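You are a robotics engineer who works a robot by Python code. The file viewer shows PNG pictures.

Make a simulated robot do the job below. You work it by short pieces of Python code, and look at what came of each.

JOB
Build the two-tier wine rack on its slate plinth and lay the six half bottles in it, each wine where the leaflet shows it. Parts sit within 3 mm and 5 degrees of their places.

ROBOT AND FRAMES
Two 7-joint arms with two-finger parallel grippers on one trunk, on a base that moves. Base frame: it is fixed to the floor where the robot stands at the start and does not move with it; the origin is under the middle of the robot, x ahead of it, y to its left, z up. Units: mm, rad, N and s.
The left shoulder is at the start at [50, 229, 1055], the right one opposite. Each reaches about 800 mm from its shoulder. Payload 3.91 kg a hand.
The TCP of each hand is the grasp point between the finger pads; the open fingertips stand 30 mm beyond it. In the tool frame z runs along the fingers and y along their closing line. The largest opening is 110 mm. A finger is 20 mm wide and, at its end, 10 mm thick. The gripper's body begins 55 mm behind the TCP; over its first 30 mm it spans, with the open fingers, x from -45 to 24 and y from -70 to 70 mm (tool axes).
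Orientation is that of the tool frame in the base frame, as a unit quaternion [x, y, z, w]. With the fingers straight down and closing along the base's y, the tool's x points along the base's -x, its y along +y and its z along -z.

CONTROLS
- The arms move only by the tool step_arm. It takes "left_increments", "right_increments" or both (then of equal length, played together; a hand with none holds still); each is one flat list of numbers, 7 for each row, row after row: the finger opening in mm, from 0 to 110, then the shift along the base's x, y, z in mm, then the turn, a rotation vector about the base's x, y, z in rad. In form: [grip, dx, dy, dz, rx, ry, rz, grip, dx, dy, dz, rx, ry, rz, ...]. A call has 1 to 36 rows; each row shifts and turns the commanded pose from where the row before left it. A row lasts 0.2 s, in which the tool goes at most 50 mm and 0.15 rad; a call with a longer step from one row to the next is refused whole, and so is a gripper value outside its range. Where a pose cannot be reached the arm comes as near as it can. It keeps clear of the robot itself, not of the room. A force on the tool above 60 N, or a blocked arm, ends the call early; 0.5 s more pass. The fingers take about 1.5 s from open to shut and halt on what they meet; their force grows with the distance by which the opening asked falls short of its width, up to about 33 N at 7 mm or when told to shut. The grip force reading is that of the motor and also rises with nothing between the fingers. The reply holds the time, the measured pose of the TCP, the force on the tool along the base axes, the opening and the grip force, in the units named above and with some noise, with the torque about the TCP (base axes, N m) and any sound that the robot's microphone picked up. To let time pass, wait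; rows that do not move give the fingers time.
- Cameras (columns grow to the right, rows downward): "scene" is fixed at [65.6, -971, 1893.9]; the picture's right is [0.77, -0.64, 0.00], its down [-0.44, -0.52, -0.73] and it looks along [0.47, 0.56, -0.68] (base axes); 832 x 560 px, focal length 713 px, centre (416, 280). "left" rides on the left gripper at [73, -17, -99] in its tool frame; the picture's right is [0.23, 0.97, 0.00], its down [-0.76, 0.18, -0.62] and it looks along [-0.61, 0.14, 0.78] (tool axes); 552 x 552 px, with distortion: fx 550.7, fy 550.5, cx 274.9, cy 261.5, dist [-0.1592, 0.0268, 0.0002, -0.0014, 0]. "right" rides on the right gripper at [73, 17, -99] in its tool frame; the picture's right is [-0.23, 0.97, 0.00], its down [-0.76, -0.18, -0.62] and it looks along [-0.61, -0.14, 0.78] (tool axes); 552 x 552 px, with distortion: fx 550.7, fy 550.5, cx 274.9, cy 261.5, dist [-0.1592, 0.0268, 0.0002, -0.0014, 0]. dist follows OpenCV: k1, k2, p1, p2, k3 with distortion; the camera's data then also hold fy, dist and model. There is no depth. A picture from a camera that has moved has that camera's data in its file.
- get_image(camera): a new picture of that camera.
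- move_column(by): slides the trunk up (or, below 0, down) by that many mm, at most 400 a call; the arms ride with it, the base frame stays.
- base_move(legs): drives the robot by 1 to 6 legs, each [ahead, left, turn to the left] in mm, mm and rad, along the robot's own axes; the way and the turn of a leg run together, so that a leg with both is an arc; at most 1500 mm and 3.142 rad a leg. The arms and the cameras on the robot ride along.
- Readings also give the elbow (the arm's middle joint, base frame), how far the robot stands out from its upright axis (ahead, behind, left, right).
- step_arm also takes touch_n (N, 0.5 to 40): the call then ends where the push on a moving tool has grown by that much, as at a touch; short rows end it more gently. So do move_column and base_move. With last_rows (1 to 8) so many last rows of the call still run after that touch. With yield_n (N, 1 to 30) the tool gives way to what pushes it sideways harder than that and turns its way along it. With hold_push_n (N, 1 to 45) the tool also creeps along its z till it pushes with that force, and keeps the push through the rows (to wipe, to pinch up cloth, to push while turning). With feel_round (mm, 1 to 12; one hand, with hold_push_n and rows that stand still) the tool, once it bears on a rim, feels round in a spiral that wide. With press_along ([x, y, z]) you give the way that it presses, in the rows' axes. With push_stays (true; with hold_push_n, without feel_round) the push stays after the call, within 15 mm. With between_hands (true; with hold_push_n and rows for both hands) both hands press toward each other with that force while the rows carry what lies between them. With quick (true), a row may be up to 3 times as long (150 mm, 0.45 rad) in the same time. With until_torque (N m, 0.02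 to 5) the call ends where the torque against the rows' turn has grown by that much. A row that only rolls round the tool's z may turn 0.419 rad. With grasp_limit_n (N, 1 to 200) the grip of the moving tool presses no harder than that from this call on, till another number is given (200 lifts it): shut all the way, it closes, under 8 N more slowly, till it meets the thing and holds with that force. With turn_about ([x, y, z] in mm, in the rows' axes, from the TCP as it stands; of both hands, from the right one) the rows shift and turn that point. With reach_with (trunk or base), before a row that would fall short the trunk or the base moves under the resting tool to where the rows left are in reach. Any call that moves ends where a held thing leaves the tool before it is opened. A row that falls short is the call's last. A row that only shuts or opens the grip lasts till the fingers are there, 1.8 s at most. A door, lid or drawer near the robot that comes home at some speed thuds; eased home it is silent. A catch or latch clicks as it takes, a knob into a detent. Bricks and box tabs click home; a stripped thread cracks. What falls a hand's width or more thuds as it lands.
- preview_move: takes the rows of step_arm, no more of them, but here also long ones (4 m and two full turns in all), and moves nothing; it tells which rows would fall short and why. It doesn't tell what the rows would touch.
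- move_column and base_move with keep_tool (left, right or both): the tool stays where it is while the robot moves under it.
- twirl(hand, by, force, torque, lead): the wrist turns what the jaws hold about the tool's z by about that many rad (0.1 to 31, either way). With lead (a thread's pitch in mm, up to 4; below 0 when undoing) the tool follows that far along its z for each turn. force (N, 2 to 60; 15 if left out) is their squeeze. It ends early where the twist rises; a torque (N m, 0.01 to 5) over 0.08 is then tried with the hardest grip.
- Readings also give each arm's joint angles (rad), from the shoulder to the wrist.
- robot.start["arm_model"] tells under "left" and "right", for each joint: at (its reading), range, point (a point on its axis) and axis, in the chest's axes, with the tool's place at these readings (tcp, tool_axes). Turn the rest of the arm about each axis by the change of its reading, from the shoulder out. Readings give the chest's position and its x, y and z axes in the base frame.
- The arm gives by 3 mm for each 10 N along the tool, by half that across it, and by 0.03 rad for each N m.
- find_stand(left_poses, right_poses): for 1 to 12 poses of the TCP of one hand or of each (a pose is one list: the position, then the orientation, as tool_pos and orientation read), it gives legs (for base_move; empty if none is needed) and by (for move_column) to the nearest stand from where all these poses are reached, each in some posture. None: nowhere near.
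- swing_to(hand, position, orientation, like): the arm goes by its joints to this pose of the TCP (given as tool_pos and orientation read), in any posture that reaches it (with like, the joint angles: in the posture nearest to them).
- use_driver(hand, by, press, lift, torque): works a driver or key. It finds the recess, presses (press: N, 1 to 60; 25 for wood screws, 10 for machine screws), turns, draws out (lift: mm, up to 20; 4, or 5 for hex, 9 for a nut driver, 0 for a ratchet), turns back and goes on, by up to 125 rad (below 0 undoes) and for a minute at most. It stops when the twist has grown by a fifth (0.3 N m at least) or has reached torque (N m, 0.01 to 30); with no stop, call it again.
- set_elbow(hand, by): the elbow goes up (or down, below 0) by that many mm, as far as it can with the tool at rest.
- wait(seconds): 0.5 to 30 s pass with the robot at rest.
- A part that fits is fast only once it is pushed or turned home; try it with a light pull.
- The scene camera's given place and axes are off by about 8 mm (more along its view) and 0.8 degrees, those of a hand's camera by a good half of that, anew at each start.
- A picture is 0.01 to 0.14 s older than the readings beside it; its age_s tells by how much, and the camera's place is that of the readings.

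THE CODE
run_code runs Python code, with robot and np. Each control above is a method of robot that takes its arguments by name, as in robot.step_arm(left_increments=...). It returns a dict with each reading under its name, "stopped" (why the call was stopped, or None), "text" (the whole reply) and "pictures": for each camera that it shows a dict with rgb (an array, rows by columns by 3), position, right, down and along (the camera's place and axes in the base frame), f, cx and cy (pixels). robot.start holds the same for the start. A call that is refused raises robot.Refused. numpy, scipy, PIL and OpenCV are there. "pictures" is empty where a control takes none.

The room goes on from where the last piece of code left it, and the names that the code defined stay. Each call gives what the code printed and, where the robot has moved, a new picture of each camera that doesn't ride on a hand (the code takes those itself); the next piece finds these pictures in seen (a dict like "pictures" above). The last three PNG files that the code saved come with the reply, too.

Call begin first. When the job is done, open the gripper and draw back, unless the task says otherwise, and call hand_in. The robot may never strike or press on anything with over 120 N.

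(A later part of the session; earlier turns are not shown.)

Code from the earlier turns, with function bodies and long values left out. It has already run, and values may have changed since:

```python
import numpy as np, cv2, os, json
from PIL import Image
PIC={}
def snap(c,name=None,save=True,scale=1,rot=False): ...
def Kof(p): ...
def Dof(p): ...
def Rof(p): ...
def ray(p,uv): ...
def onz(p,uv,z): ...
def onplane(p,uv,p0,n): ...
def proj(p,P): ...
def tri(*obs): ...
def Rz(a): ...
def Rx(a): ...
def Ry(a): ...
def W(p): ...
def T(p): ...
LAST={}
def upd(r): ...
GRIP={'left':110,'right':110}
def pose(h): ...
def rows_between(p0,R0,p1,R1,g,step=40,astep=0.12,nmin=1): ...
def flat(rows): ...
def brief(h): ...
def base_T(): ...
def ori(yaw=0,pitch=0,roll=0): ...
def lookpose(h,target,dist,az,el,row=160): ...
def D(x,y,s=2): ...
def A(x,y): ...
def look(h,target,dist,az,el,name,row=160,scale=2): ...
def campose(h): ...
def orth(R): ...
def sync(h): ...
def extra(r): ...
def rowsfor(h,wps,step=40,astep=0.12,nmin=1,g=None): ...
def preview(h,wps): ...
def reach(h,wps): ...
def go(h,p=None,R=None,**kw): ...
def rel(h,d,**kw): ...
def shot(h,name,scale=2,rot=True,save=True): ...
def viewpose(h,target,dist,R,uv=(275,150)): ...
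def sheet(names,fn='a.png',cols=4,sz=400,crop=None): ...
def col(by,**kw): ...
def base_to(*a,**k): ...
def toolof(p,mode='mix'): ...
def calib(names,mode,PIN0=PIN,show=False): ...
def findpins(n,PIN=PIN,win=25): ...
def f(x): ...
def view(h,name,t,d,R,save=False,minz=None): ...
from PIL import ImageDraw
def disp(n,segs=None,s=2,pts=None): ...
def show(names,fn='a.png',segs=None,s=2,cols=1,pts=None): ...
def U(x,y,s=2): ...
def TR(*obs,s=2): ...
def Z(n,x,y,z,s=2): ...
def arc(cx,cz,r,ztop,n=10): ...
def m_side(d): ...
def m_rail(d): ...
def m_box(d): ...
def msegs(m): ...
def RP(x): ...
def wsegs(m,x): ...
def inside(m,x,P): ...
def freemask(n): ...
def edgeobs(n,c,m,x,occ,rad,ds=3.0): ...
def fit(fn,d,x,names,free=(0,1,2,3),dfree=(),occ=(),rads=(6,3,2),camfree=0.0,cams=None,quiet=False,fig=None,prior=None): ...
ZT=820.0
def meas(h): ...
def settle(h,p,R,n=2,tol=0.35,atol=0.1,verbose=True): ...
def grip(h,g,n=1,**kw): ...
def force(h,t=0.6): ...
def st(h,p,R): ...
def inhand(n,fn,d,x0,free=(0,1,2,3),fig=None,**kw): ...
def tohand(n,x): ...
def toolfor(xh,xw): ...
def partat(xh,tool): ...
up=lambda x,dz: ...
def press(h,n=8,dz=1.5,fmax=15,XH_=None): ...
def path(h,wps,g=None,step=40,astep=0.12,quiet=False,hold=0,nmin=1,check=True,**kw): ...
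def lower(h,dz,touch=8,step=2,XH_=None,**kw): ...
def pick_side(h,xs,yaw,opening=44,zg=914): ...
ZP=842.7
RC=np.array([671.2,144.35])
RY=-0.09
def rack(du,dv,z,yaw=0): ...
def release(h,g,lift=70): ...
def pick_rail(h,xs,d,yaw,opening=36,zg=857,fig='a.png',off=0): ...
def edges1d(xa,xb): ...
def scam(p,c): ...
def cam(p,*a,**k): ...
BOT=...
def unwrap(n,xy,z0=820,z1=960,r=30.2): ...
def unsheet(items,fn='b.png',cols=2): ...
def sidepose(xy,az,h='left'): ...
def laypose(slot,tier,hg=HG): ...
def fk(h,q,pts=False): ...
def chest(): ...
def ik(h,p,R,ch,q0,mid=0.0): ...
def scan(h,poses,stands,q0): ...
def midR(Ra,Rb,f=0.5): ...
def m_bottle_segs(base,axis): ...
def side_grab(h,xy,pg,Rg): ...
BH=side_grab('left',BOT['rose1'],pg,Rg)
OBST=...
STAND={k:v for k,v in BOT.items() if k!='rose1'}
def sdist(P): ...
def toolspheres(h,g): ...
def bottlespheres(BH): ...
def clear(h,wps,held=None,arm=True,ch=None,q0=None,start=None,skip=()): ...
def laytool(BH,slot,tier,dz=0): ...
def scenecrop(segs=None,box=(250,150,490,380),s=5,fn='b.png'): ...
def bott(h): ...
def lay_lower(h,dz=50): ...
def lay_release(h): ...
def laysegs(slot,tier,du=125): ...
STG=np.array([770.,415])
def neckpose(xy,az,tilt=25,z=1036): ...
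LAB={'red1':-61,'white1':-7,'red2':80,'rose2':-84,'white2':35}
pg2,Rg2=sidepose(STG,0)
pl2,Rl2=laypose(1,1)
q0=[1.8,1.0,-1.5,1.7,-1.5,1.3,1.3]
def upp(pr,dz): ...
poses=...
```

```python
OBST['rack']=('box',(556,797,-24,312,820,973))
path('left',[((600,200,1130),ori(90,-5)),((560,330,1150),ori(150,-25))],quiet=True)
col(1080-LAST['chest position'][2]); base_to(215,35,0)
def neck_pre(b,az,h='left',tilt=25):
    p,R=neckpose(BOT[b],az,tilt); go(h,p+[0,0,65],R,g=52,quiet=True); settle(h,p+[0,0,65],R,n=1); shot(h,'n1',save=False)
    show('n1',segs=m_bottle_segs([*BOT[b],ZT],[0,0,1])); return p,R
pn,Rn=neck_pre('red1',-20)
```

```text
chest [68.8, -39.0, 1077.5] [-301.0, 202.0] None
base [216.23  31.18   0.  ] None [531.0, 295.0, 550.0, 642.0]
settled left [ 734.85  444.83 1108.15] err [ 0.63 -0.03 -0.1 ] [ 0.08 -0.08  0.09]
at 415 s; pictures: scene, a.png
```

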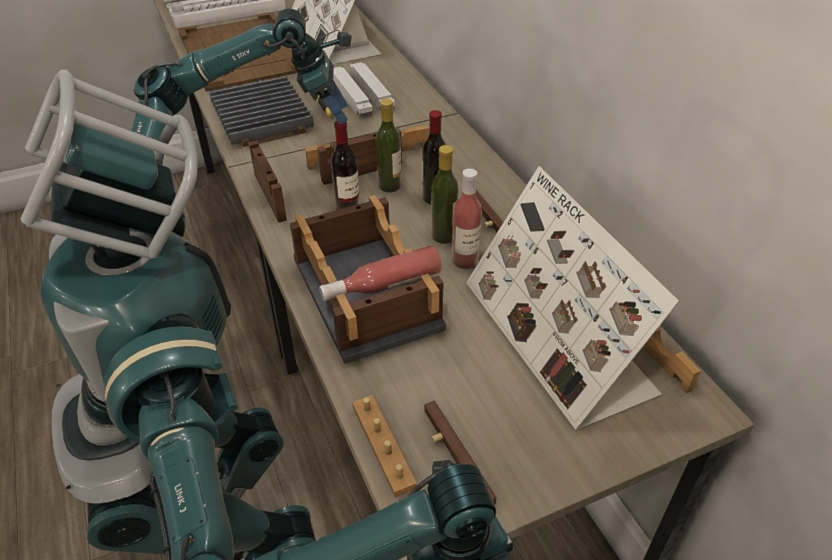

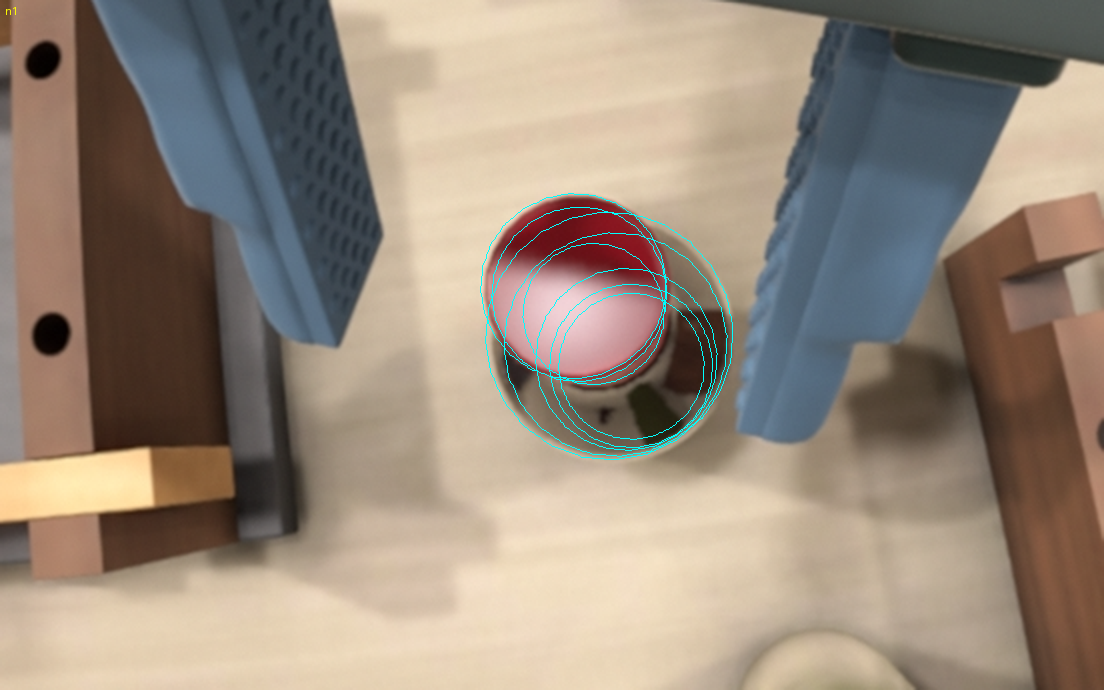

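```python
def neck_move(b,az,via=(),h='left',tilt=25,dest=None,lift=20,newaz=0):
    dest=STG if dest is None else dest
    p,R=neckpose(BOT[b],az,tilt)
    r=rel(h,[0,0,-65],step=6,touch_n=4,quiet=True); assert not r['stopped']
    settle(h,p,R,n=1); grip(h,0); assert 25<LAST[h+'_opening']<32
    rel(h,[0,0,lift],step=5,quiet=True); F,M=force(h); print(F); assert F[2]<-5
    az2=az-LAB[b]+newaz; wps=[]
    for k,xy in enumerate(list(via)+[dest]):
        q,Q=neckpose(xy,az+(az2-az)*(k+1)/(len(via)+1),tilt); wps.append((q+[0,0,lift],Q))
    path(h,wps,step=12,astep=0.06,quiet=True); settle(h,*wps[-1],n=1)
    r=rel(h,[0,0,-lift-6],step=1.5,touch_n=5,check=False,quiet=True); print((r['stopped'] or 'none')[:20],meas(h)[0]-q)
    assert r['stopped']
    for i in range(6):
        r=rel(h,[0,0,-0.8],quiet=True,check=False,hold=2); F=T(r[h+'_mean force'])
        if F[2]>-1: break
    print('F',F); grip(h,52); sync(h)
    r=rel(h,[0,0,65],step=8,touch_n=5,quiet=True); assert not r['stopped']
    BOT[b]=list(dest); STAND[b]=BOT[b]; LAB[b]=newaz
    shot(h,'n2',save=False); show('n2',segs=m_bottle_segs([*BOT[b],ZT],[0,0,1])); snap('scene','sc',save=False); unsheet([('sc',b)],cols=1)
neck_move('red1',-20)
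```

```text
settled left [ 732.11  445.18 1043.39] err [-2.12  0.33  0.14] [ 0.03 -0.05 -0.02]
left p=[ 731.71  445.63 1043.5 ] z=[0.393, -0.146, -0.908] y=[-0.344, -0.939, 0.002] F=[-0.3 -0.4  0. ] open=27.8 gf=33.7 stop=None
[-0.49  0.13 -6.89]
settled left [ 768.23  412.84 1063.  ] err [ 0.79  0.05 -0.25] [0.   0.41 0.2 ]
stopped in row 18 (l [-0.9  -0.95 -0.62]
F [ 0.41  1.01 -0.46]
left p=[ 766.25  411.81 1042.3 ] z=[0.315, 0.279, -0.907] y=[0.658, -0.753, -0.003] F=[ 0.35  0.62 -0.1 ] open=52.0 gf=0.0 stop=None
at 437 s; pictures: scene, a.png, b.png
```

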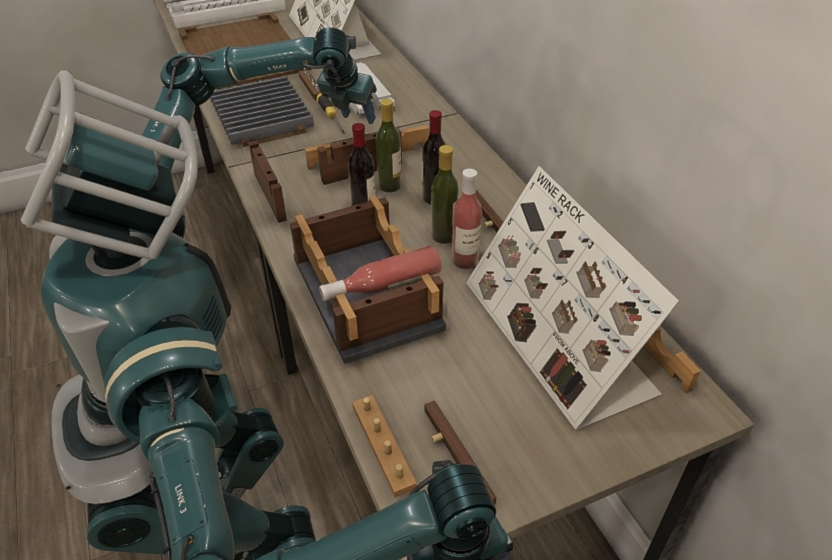

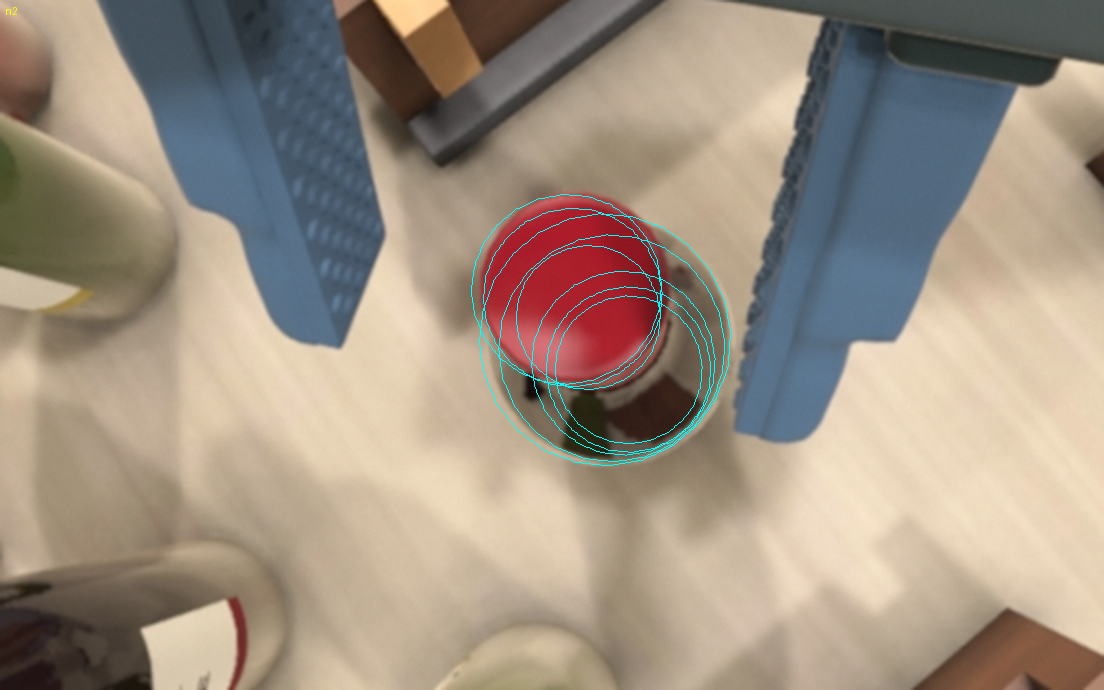

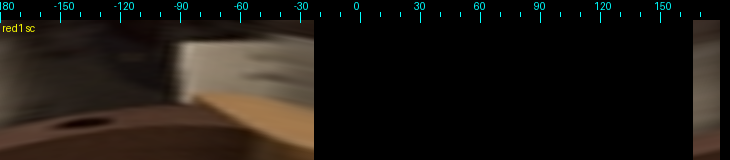

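```python
BOT['red1']=[769.4,416]; STAND['red1']=BOT['red1']
def side_pre(b,az=0):
    pg,Rg=sidepose(BOT[b],az); pre=pg-Rg[:,2]*75
    wps=[((pre[0]-10,pre[1],1125),ori(180+az,-35)),((pre[0]-10,pre[1],1040),Rg),(pre,Rg)]
    c=clear('left',wps); assert c>8
    path('left',wps,g=80,quiet=True,step=30); settle('left',pre,Rg,n=1); print(LAST['left_joint angles'],T(LAST['left_elbow']))
    shot('left','k1',save=False); show('k1',segs=m_bottle_segs([*BOT[b],ZT],[0,0,1])); return pg,Rg
unsheet([('n2','white2'),('n2','red2')])
pg,Rg=side_pre('red1')
```

```text
clearance [(('hand', 'red1'), 25), (('hand', 'rack'), 34), (('hand', 'side3'), 41), (('arm', 'rack'), 81), (('arm', 'side3'), 94)] joint margin 0.26
settled left [688.38 415.7  960.52] err [-1.34 -0.3  -0.48] [-0.01 -0.2   0.21]
[2.039, 1.634, -2.107, 2.253, -2.463, 0.77, 1.011] [ 272.38  574.96 1065.3 ]
at 441 s; pictures: scene, b.png, a.png
```

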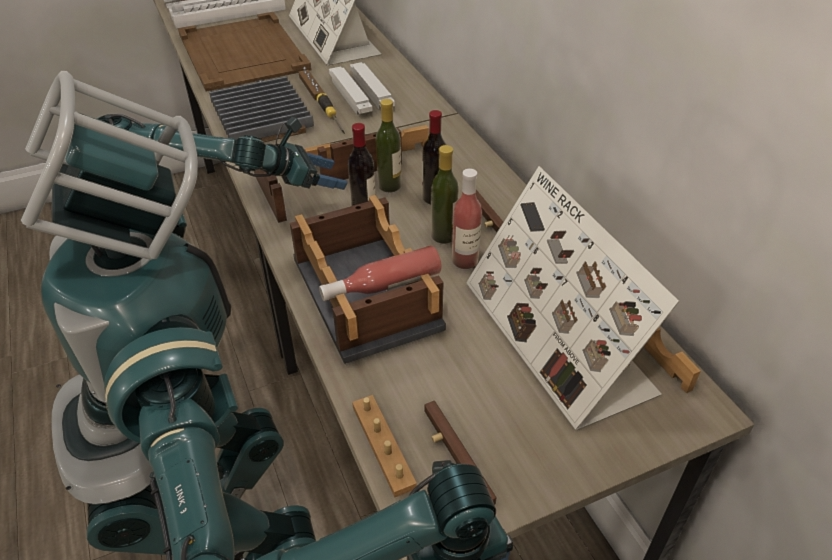

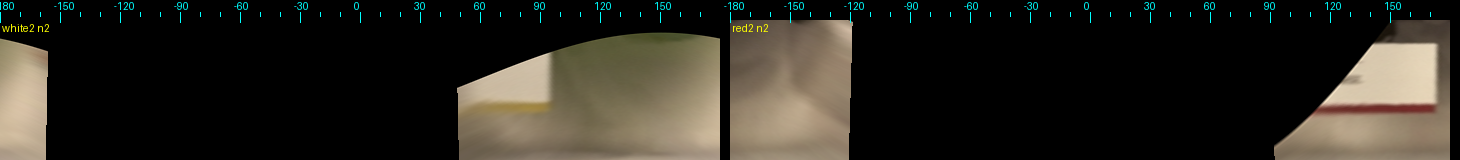

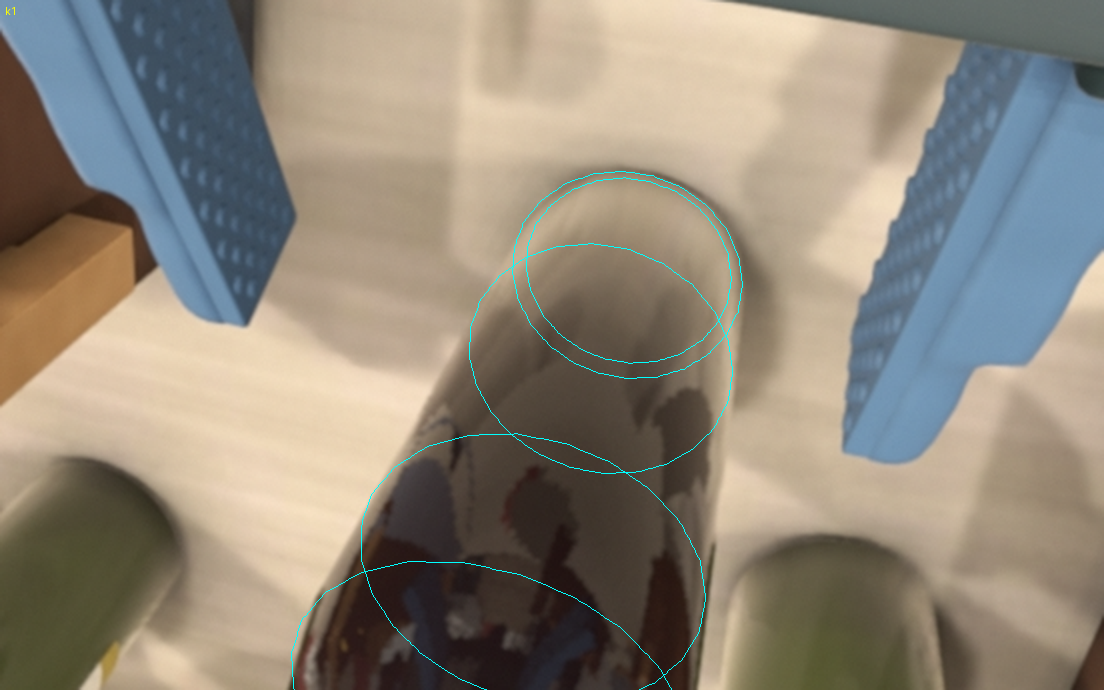

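```python
LAB['white2']=10; LAB['red2']=85
def carry(b,slot,tier):
    STAND.pop(b,None)
    pl,Rl=laytool(BH,slot,tier); pl=pl+[0.4,0,0]; z=1000+100*tier
    wps=[((pg[0]-10,pg[1],1000+90*tier+10),Rg),((700,350,z+10),ori(150,-25)),((680,280,z),ori(90,0)),((685,(280+pl[1])/2,z-10),ori(35,20)),(pl+[0,0,90],Rl)]
    c=clear('left',wps,bottlespheres(BH),skip=('table',)); assert c>10
    path('left',wps,step=20,astep=0.07,quiet=True)
    go('left',pl+[0,0,45],Rl,step=15,quiet=True); settle('left',pl+[0,0,45],Rl,n=2)
    F,M=force('left',1.0); print(F,M,T(LAST['left_elbow']))
    shot('left','k5',save=False); t,Rt=toolof(PIC['k5']); segs=m_bottle_segs(t+Rt@BH[0],Rt@BH[1]); scenecrop(segs,box=(260,150,480,350),s=4)
BH=side_grab('left',BOT['red1'],pg,Rg)
carry('red1',1,1)
```

```text
settled left [754.73 414.79 924.66] err [ 0.06 -1.21  1.16] [ 0.19  0.36 -0.33]
left p=[754.04 416.07 925.3 ] z=[0.863, -0.004, -0.505] y=[-0.006, -1.0, -0.003] F=[ 0.25 -0.14 -0.4 ] open=59.7 gf=32.9 stop=None
F [ 0.15 -0.24 -6.88] M [ 0.03  0.09 -0.01] com ahead mm [13.16 -3.85 -0.  ]
[-83.36   0.    65.5 ] [ 0.86  0.   -0.5 ]
clearance [(('held', 'rack'), 24), (('hand', 'rack'), 38), (('held', 'white1'), 59), (('hand', 'white1'), 64), (('held', 'white2'), 77)] joint margin 0.28
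settled left [ 691.37  228.77 1001.81] err [-0.35 -0.54 -0.39] [ 0.33 -0.11  0.04]
[-0.28 -0.18 -6.74] [0.01 0.08 0.01] [ 455.82  494.39 1161.1 ]
at 465 s; pictures: scene, a.png, b.png
```

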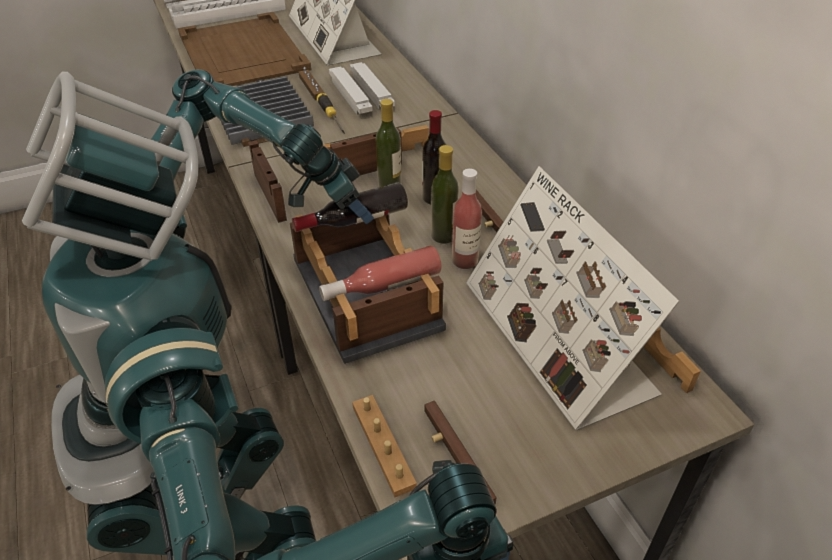

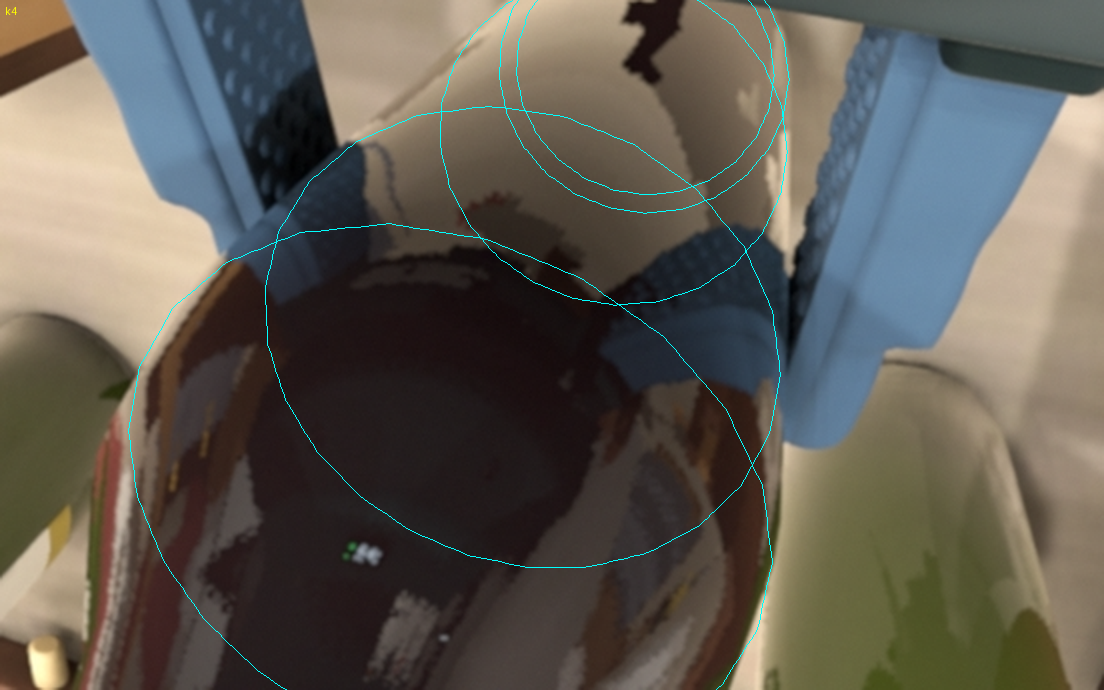

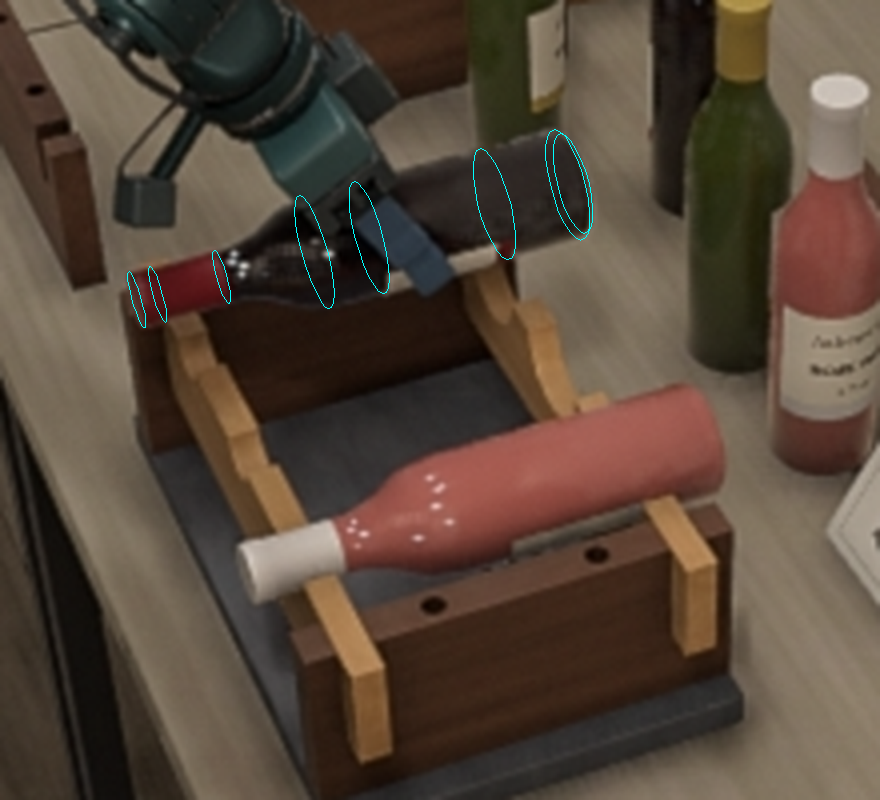

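```python
lay_lower('left')
```

```text
stopped in row 24 (left hand): (array([124.64,  85.36, 944.29]), [-1.0, -0.0, 0.001]) [-1.02 -0.81 -5.  ]
F [ 0.24  2.01 -2.77] M [0.05 0.14 0.  ] (array([124.64,  85.24, 944.33]), [-1.0, 0.0, 0.001])
F [ 0.24  3.26 -0.51] M [ 0.05  0.26 -0.01] (array([124.63,  85.19, 944.4 ]), [-1.0, 0.0, -0.0])
F [0.35 3.07 1.43] M [0.08 0.35 0.02] (array([124.63,  85.2 , 944.4 ]), [-1.0, -0.0, -0.0])
at 473 s; pictures: scene
```

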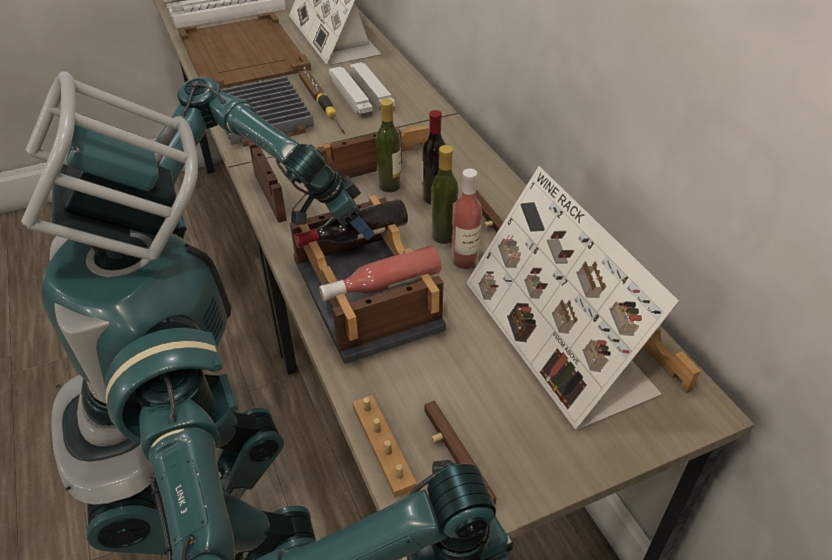

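```python
lay_release('left')
wps=[((680,300,1130),ori(80,0)),((760,420,1135),ori(160,-25))]
clear('left',wps); path('left',wps,quiet=True)
pn,Rn=neck_pre('white1',0)
```

```text
left p=[690.89 228.69 959.  ] z=[0.506, 0.005, -0.863] y=[0.001, 1.0, 0.006] F=[ 0.23  0.27 -1.1 ] open=65.6 gf=0.1 stop=None
None
left p=[686.06 228.89 984.7 ] z=[0.506, 0.005, -0.863] y=[0.001, 1.0, 0.006] F=[ 0.42 -0.4   0.8 ] open=76.4 gf=0.1 stop=None
left p=[ 665.62  229.17 1054.3 ] z=[0.506, 0.005, -0.863] y=[0.001, 1.0, 0.006] F=[0.41 0.01 0.1 ] open=76.4 gf=0.1 stop=None
clearance [(('hand', 'rack'), 62), (('hand', 'white1'), 84), (('hand', 'red2'), 160), (('hand', 'white2'), 164), (('hand', 'rose2'), 197)] joint margin 0.22
settled left [ 864.09  490.17 1108.36] err [ 0.07 -0.33  0.11] [-0.02  0.09  0.12]
at 486 s; pictures: scene, a.png
```

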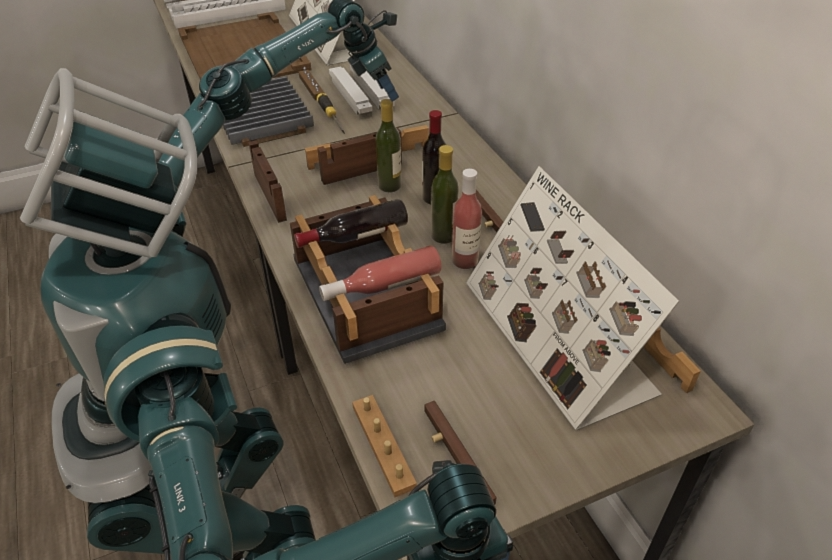

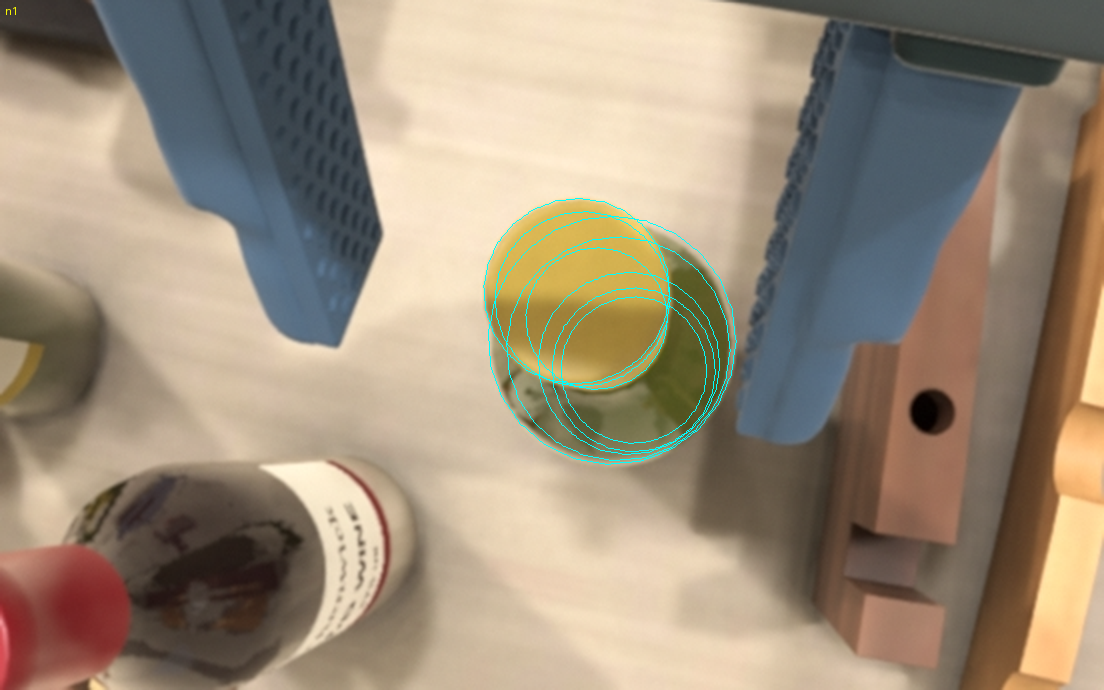

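```python
unsheet([('n1','red2'),('n1','white2')],'c.png')
neck_move('white1',0)
pg,Rg=side_pre('white1')
```

```text
settled left [ 863.2   490.95 1043.79] err [-0.82  0.45  0.54] [0.06 0.11 0.05]
left p=[ 862.66  490.12 1044.2 ] z=[0.422, 0.001, -0.907] y=[0.001, -1.0, -0.001] F=[-0.8  -0.12  0.7 ] open=27.5 gf=33.0 stop=None
[ 0.31 -0.01 -6.69]
settled left [ 766.33  413.86 1063.15] err [-0.31 -0.73 -0.1 ] [0.11 0.18 0.31]
stopped in row 17 (l [-0.77  0.38  0.63]
F [-0.06  0.71 -0.16]
left p=[ 765.48  414.92 1042.2 ] z=[0.417, 0.057, -0.907] y=[0.127, -0.992, -0.004] F=[-1.13  0.31  0.3 ] open=52.5 gf=0.0 stop=None
clearance [(('hand', 'white1'), 30), (('hand', 'rack'), 33), (('hand', 'side3'), 41), (('arm', 'rack'), 80), (('arm', 'side3'), 94)] joint margin 0.26
settled left [690.53 414.55 960.81] err [ 0.2  -0.45 -0.19] [0.01 0.32 0.1 ]
[2.072, 1.623, -2.147, 2.244, -2.457, 0.771, 1.011] [ 271.17  574.82 1073.7 ]
at 510 s; pictures: scene, c.png, b.png, a.png
```

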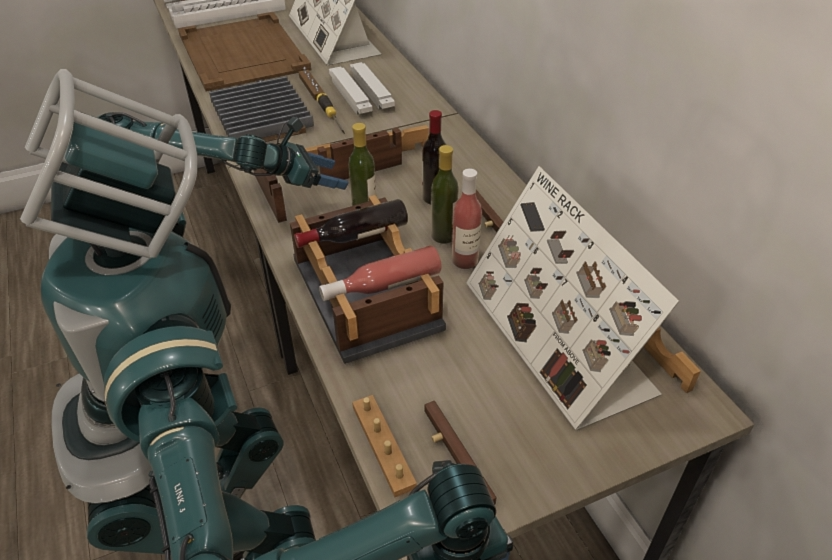

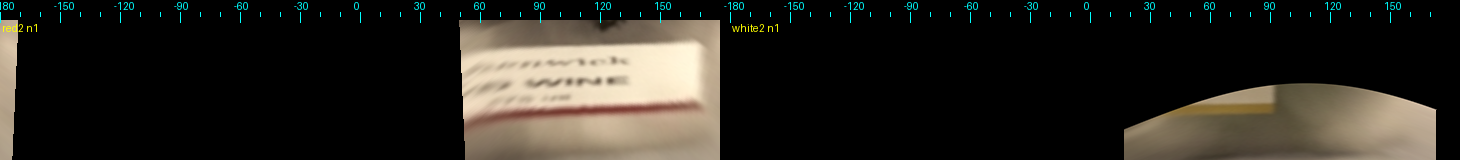

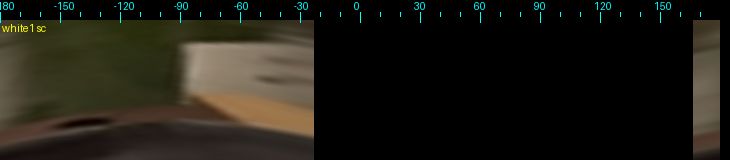

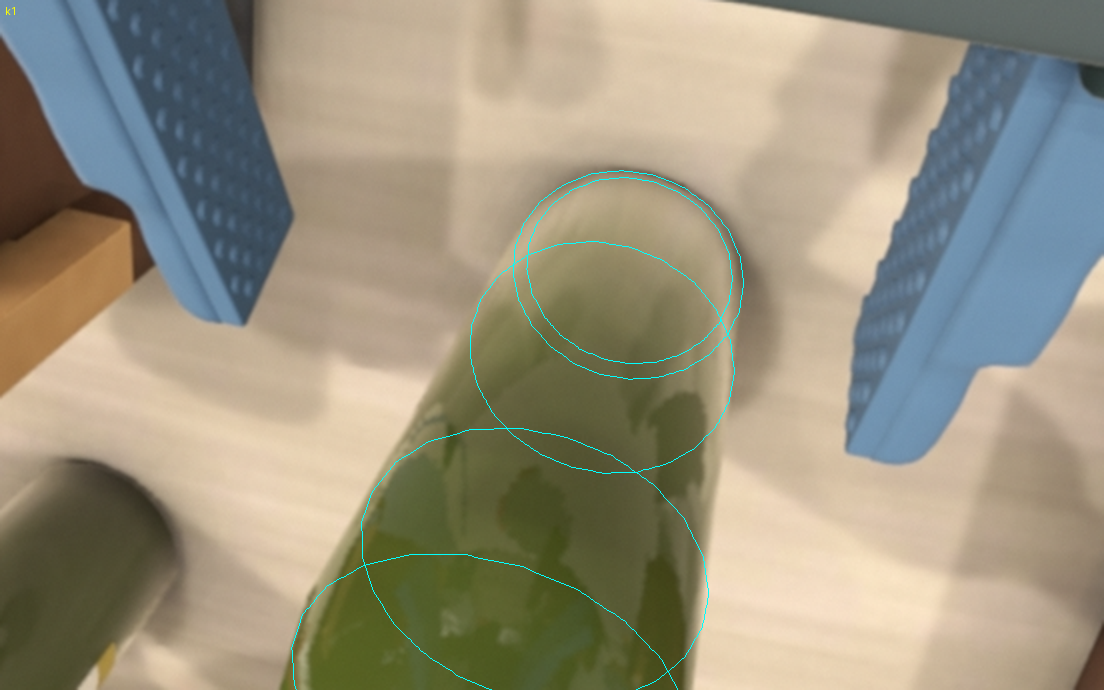

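```python
LAB['white2']=8
BH=side_grab('left',BOT['white1'],pg,Rg)
carry('white1',0,1)
lay_lower('left')
os.remove('a.png')
```

```text
settled left [756.34 414.47 924.11] err [ 1.06 -0.53  0.61] [-0.17 -0.21  0.06]
left p=[755.91 414.62 924.8 ] z=[0.864, 0.005, -0.503] y=[0.005, -1.0, -0.002] F=[0.41 0.01 0.4 ] open=59.5 gf=32.5 stop=None
F [ 0.08  0.14 -6.8 ] M [0.01 0.13 0.  ] com ahead mm [18.58 -0.89 -0.  ]
[-83.44   0.    64.26] [ 0.86  0.   -0.5 ]
clearance [(('held', 'rack'), 24), (('hand', 'rack'), 36), (('held', 'rose2'), 81), (('hand', 'side3'), 92), (('held', 'white2'), 97)] joint margin 0.28
settled left [ 693.5   144.99 1000.96] err [ 1.33  0.67 -0.35] [ 0.1  -0.14  0.05]
[-0.18 -0.15 -6.63] [-0.01  0.08 -0.01] [ 504.67  428.14 1194.9 ]
stopped in row 24 (left hand): (array([125.47,  -0.13, 945.35]), [-1.0, 0.003, 0.002]) [-1.25 -1.08 -5.1 ]
F [-0.64 -0.34 -3.5 ] M [0.04 0.19 0.14] (array([125.68,  -0.18, 945.4 ]), [-1.0, 0.003, 0.002])
F [-0.54 -0.38 -0.95] M [0.   0.15 0.22] (array([125.68,  -0.17, 945.49]), [-1.0, 0.003, 0.001])
F [ 0.66 -0.35  2.21] M [0.01 0.19 0.17] (array([125.68,  -0.01, 945.44]), [-1.0, 0.002, 0.001])
at 542 s; pictures: scene, b.png
```

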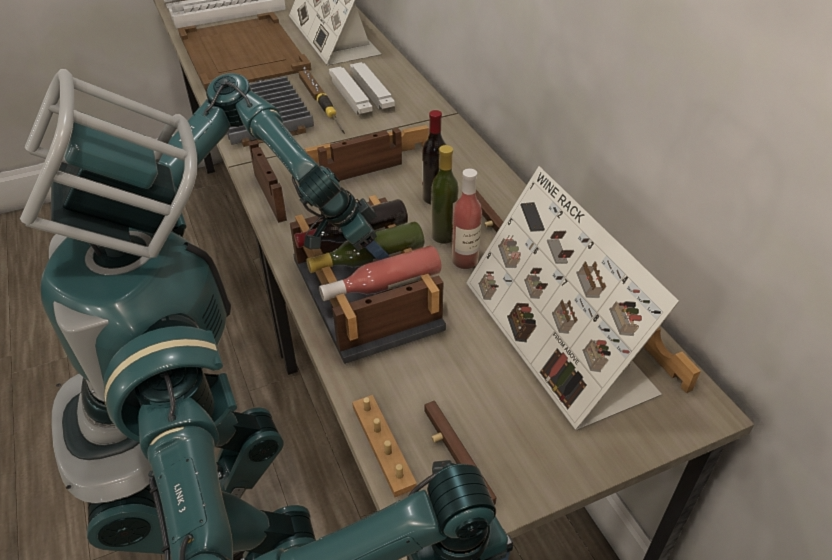

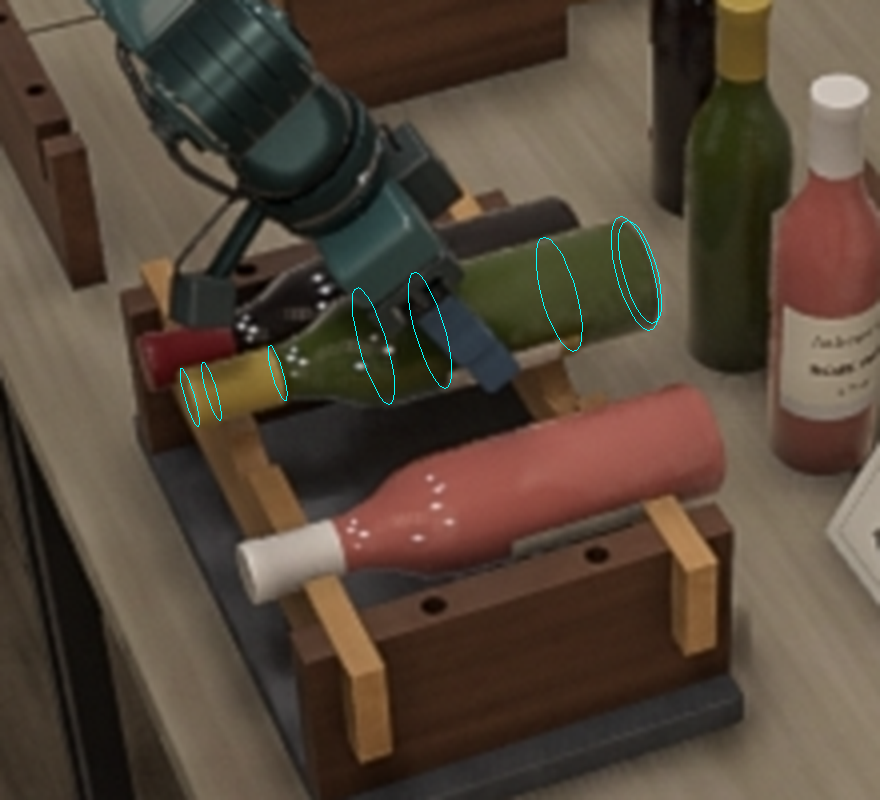

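```python
lay_release('left'); GRIP['left']=110
go('left',(640,200,1120),ori(0,0),quiet=True)
base_to(250,35,0); col(1200-LAST['chest position'][2])
view('left','m1',(575,144,943),330,ori(-13,-28))
view('left','m2',(780,144,943),360,ori(-13,-25))
def ortho(n,z,u0,u1,v0,v1,k=3,c=None):
    c=c or cam(n); V,U_=np.meshgrid(np.arange(v1,v0,-1/k),np.arange(u1,u0,-1/k)); Q=np.stack([U_,V],-1)@Rz(np.radians(RY))[:2,:2].T+RC
    uv=proj(c,np.c_[Q.reshape(-1,2),np.full(U_.size,z)]).reshape(*U_.shape,2).astype(np.float32)
    return cv2.remap(c['rgb'],uv[...,0],uv[...,1],cv2.INTER_CUBIC),U_[:,0],V[0]
def orthoshow(items,z,fn='a.png',k=4):
    ims=[]
    for n,u0,u1 in items:
        I,Uu,Vv=ortho(n,z,u0,u1,-170,170,k); im=Image.fromarray(I); d=ImageDraw.Draw(im)
        for u_ in (-115,-110,-93,-77,77,93,110,125):
            if u0<u_<u1:
                y=(u1-u_)*k
                for x in range(0,im.width,24): d.line([(x,y),(x+6,y)],fill=(0,255,255))
                d.text((2,y-12),str(u_),fill=(0,255,255))
        ims.append(im)
    out=Image.new('RGB',(ims[0].width,sum(i.height for i in ims))); y=0
    for i in ims: out.paste(i,(0,y)); y+=i.height
    out.save(fn)
orthoshow([('m2',60,140),('m1',-130,-50)],ZP+100)
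for n in ('m1','m2'): print(cam(n)['position']-[*RC,0])
```

```text
left p=[691.77 145.   959.9 ] z=[0.501, -0.002, -0.865] y=[0.004, 1.0, 0.0] F=[-0.48 -0.14  0.5 ] open=65.3 gf=0.1 stop=None
None
left p=[687.31 145.72 985.  ] z=[0.501, -0.002, -0.865] y=[0.004, 1.0, 0.0] F=[0.39 0.84 0.4 ] open=76.2 gf=0.1 stop=None
left p=[ 666.69  145.54 1053.4 ] z=[0.501, -0.002, -0.865] y=[0.004, 1.0, 0.0] F=[0.45 0.23 0.7 ] open=76.2 gf=0.1 stop=None
base [249.22  39.83   0.  ] None [469.0, 295.0, 468.0, 642.0]
chest [249.1, -32.4, 1198.8] [-420.0, 83.0] None
m1 [ 596.99  121.64 1149.47] elbow [ 566.82  378.5  1304.  ]
UNREACH left hand would fall short: row 3 (row 3: joint 3, 6 at its end (1 is at the shoulder); short by 13.0 mm and 0.0 rad; the last pose is in reach with the trunk moved by 50.0 mm; with reach_with the robot looks for a place from which the rows are in reach)
m2 [ 789.96  121.26 1180.4 ]
Traceback (most recent call last):
  File "code72", line 24, in <module>
    orthoshow([('m2',60,140),('m1',-130,-50)],ZP+100)
    ~~~~~~~~~^^^^^^^^^^^^^^^^^^^^^^^^^^^^^^^^^^^^^^^^
  File "code72", line 14, in orthoshow
    I,Uu,Vv=ortho(n,z,u0,u1,-170,170,k); im=Image.fromarray(I); d=ImageDraw.Draw(im)
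            ~~~~~^^^^^^^^^^^^^^^^^^^^^^
  File "code72", line 8, in ortho
    c=c or cam(n); V,U_=np.meshgrid(np.arange(v1,v0,-1/k),np.arange(u1,u0,-1/k)); Q=np.stack([U_,V],-1)@Rz(np.radians(RY))[:2,:2].T+RC
           ~~~^^^
  File "code50", line 14, in cam
    if isinstance(p,str): p=PIC[p]
                            ~~~^^^
KeyError: 'm2'
at 553 s; pictures: scene
```

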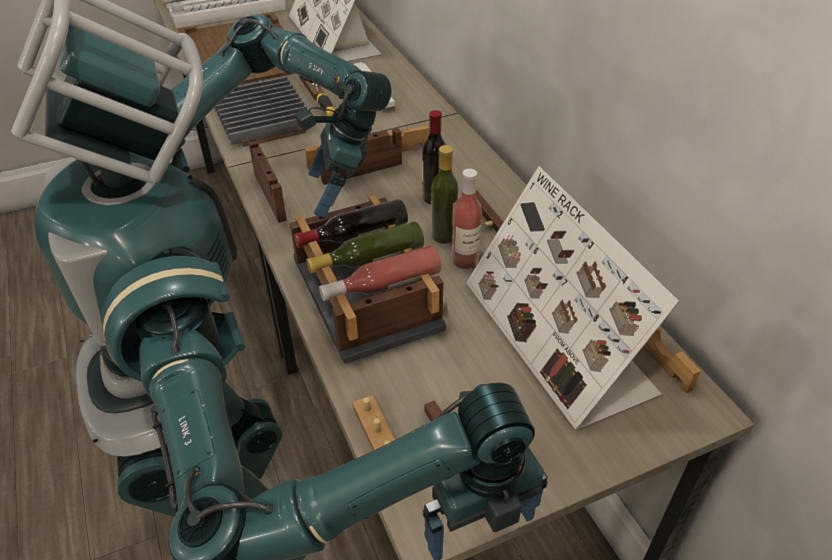

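```python
go('left',(680,180,1160),ori(90,-15),quiet=True)
view('left','m2',(785,144,943),340,ori(167,-26))
orthoshow([('m2',60,140),('m1',-130,-50)],ZP+100)
for n in ('m1','m2'): print(cam(n)['position']-[*RC,0])
```

```text
m2 [ 770.37  165.71 1160.21] elbow [ 500.56  410.26 1391.9 ]
[ -92.85  -38.96 1275.22]
[ 123.66   36.26 1286.43]
at 560 s; pictures: scene, a.png
```

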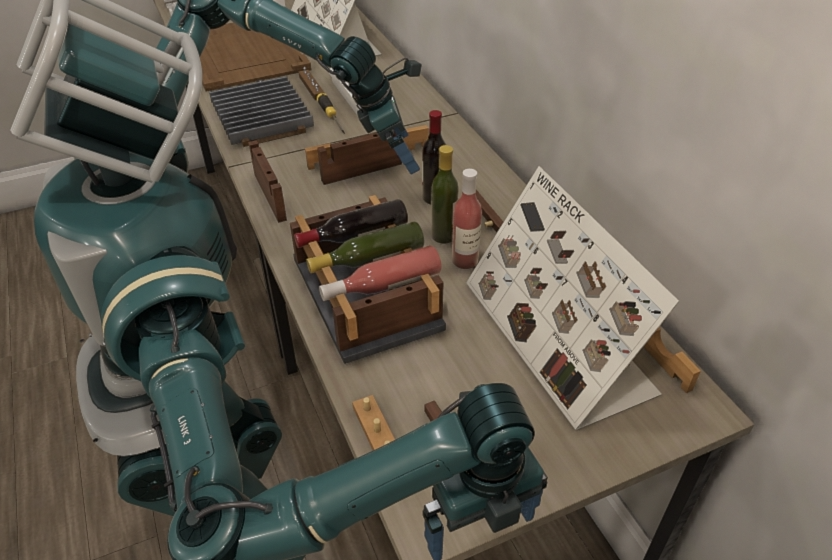

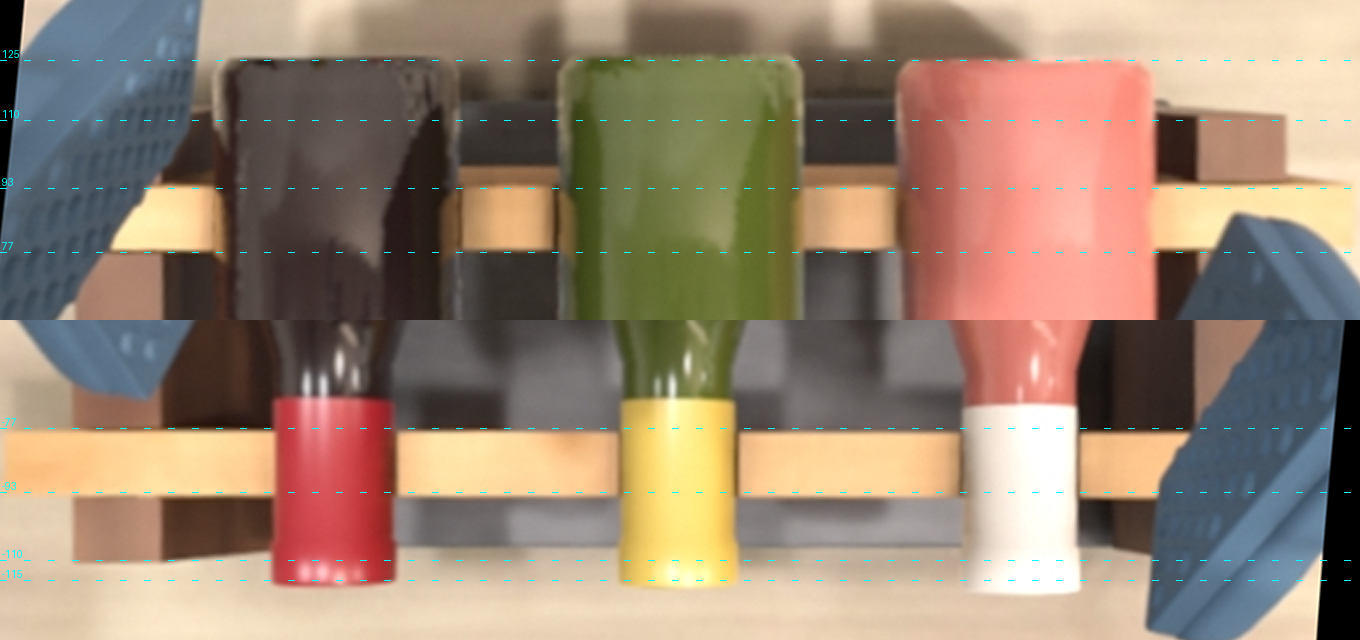

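```python
go('left',(600,480,1170),ori(100,0),quiet=True)
base_to(250,100,0)
DOW=[(560.65,-151.4),(560.6,-201.4),(560.6,-251.35),(560.6,-301.3)]; DZ=863.6
def cylsegs(top,ax,L=26,r=6):
    ax=np.array(ax,float); a=np.cross(ax,[1,0.1,0]); a/=np.linalg.norm(a); b=np.cross(ax,a); S_=[]; an=np.linspace(0,2*np.pi,25)
    for z_,rr in [(0,r-1.3),(1.5,r),(L,r)]:
        P=np.array(top)-ax*z_+rr*(np.outer(np.cos(an),a)+np.outer(np.sin(an),b)); S_+=list(zip(P[:-1],P[1:]))
    return np.array(S_)
Rd=ori(-90,0)
def dowel_pre(k):
    p=np.array([*DOW[k],DZ+16]); 
    go('right',p+[0,0,130],Rd,g=30,quiet=True); go('right',p+[0,0,25],Rd,quiet=True); settle('right',p+[0,0,25],Rd,n=2)
    shot('right','d1',save=False); return p
pd=dowel_pre(0)
show('d1',segs=np.concatenate([cylsegs([*d,DZ],[0,0,1]) for d in DOW]))
```

```text
base [247.42  95.    -0.  ] None [422.0, 295.0, 594.0, 642.0]
settled right [ 561.38 -151.62  905.16] err [ 0.73 -0.22  0.56] [-0.02 -0.02 -0.  ]
at 569 s; pictures: scene, a.png
```

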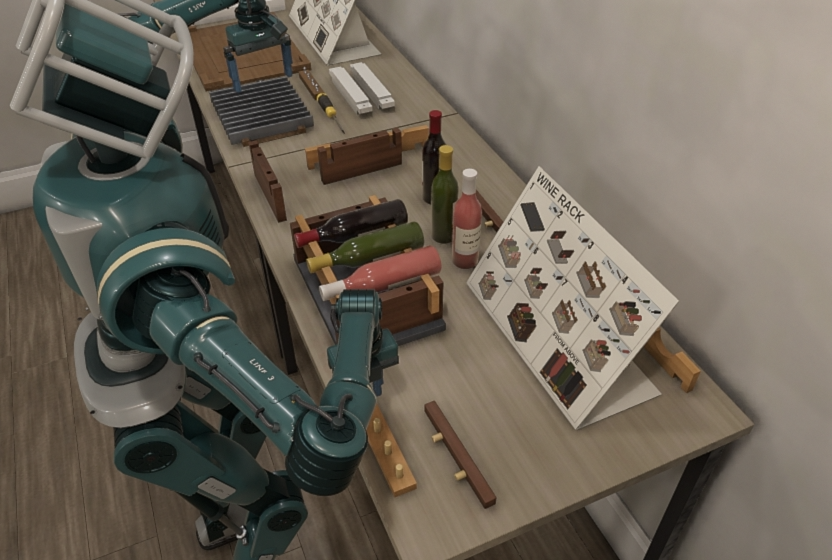

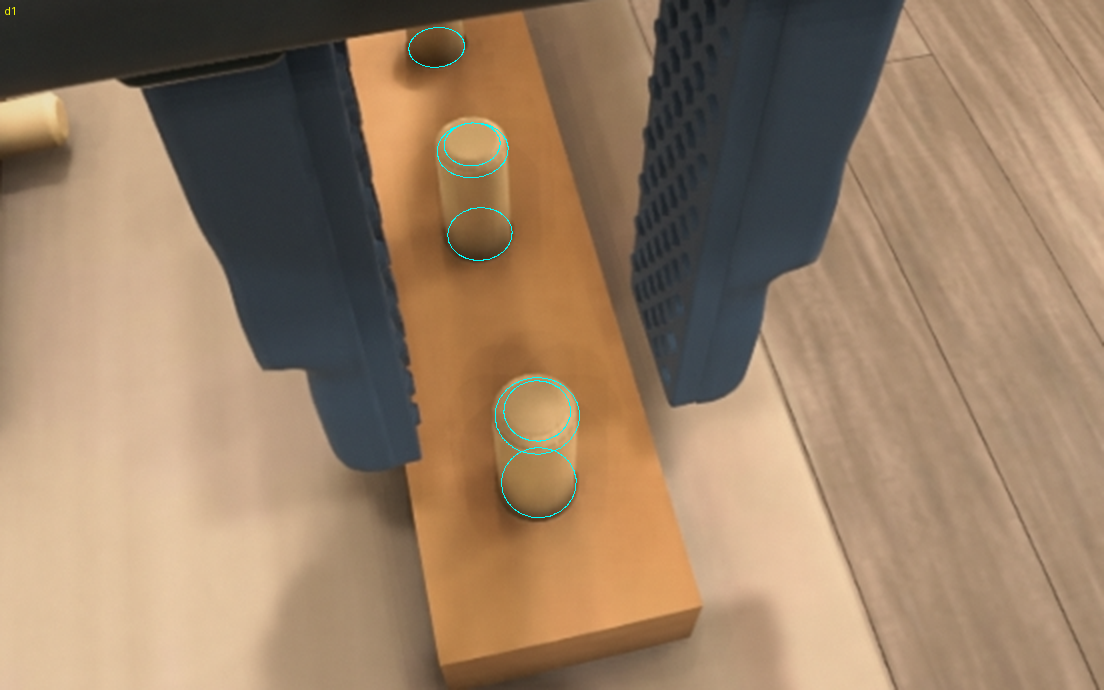

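```python
def dowel_grab(k):
    p=np.array([*DOW[k],DZ+16])
    r=rel('right',[0,0,-25],step=4,touch_n=5,quiet=True); assert not r['stopped']
    settle('right',p,Rd,n=2); shot('right','d2',save=False); grip('right',0); shot('right','d3',save=False)
    assert 10.5<LAST['right_opening']<13
    t,Rt=toolof(PIC['d2']); t2,_=toolof(PIC['d3']); t=(t+t2)/2
    top=Rt.T@(np.array([*DOW[k],DZ])-t); ax=Rt.T@[0,0,1.]; top[1]=0; ax[1]=0
    r=rel('right',[0,0,35],step=3,touch_n=12,quiet=True); print(r['stopped'],top,ax); shot('right','d4',save=False)
    t,Rt=toolof(PIC['d4']); show('d4',segs=cylsegs(t+Rt@top,Rt@ax,36),s=2); return top,ax
DH=dowel_grab(0)
```

```text
settled right [ 561.55 -151.69  879.74] err [ 0.9  -0.29  0.14] [ 0.04 -0.02  0.04]
right p=[ 559.99 -152.97  878.7 ] z=[0.002, 0.003, -1.0] y=[1.0, 0.0, 0.002] F=[-0.51 -0.04  1.4 ] open=10.5 gf=33.5 stop=None
Traceback (most recent call last):
  File "code75", line 11, in <module>
    DH=dowel_grab(0)
  File "code75", line 6, in dowel_grab
    assert 10.5<LAST['right_opening']<13
           ^^^^^^^^^^^^^^^^^^^^^^^^^^^^^
AssertionError
at 573 s; pictures: scene
```

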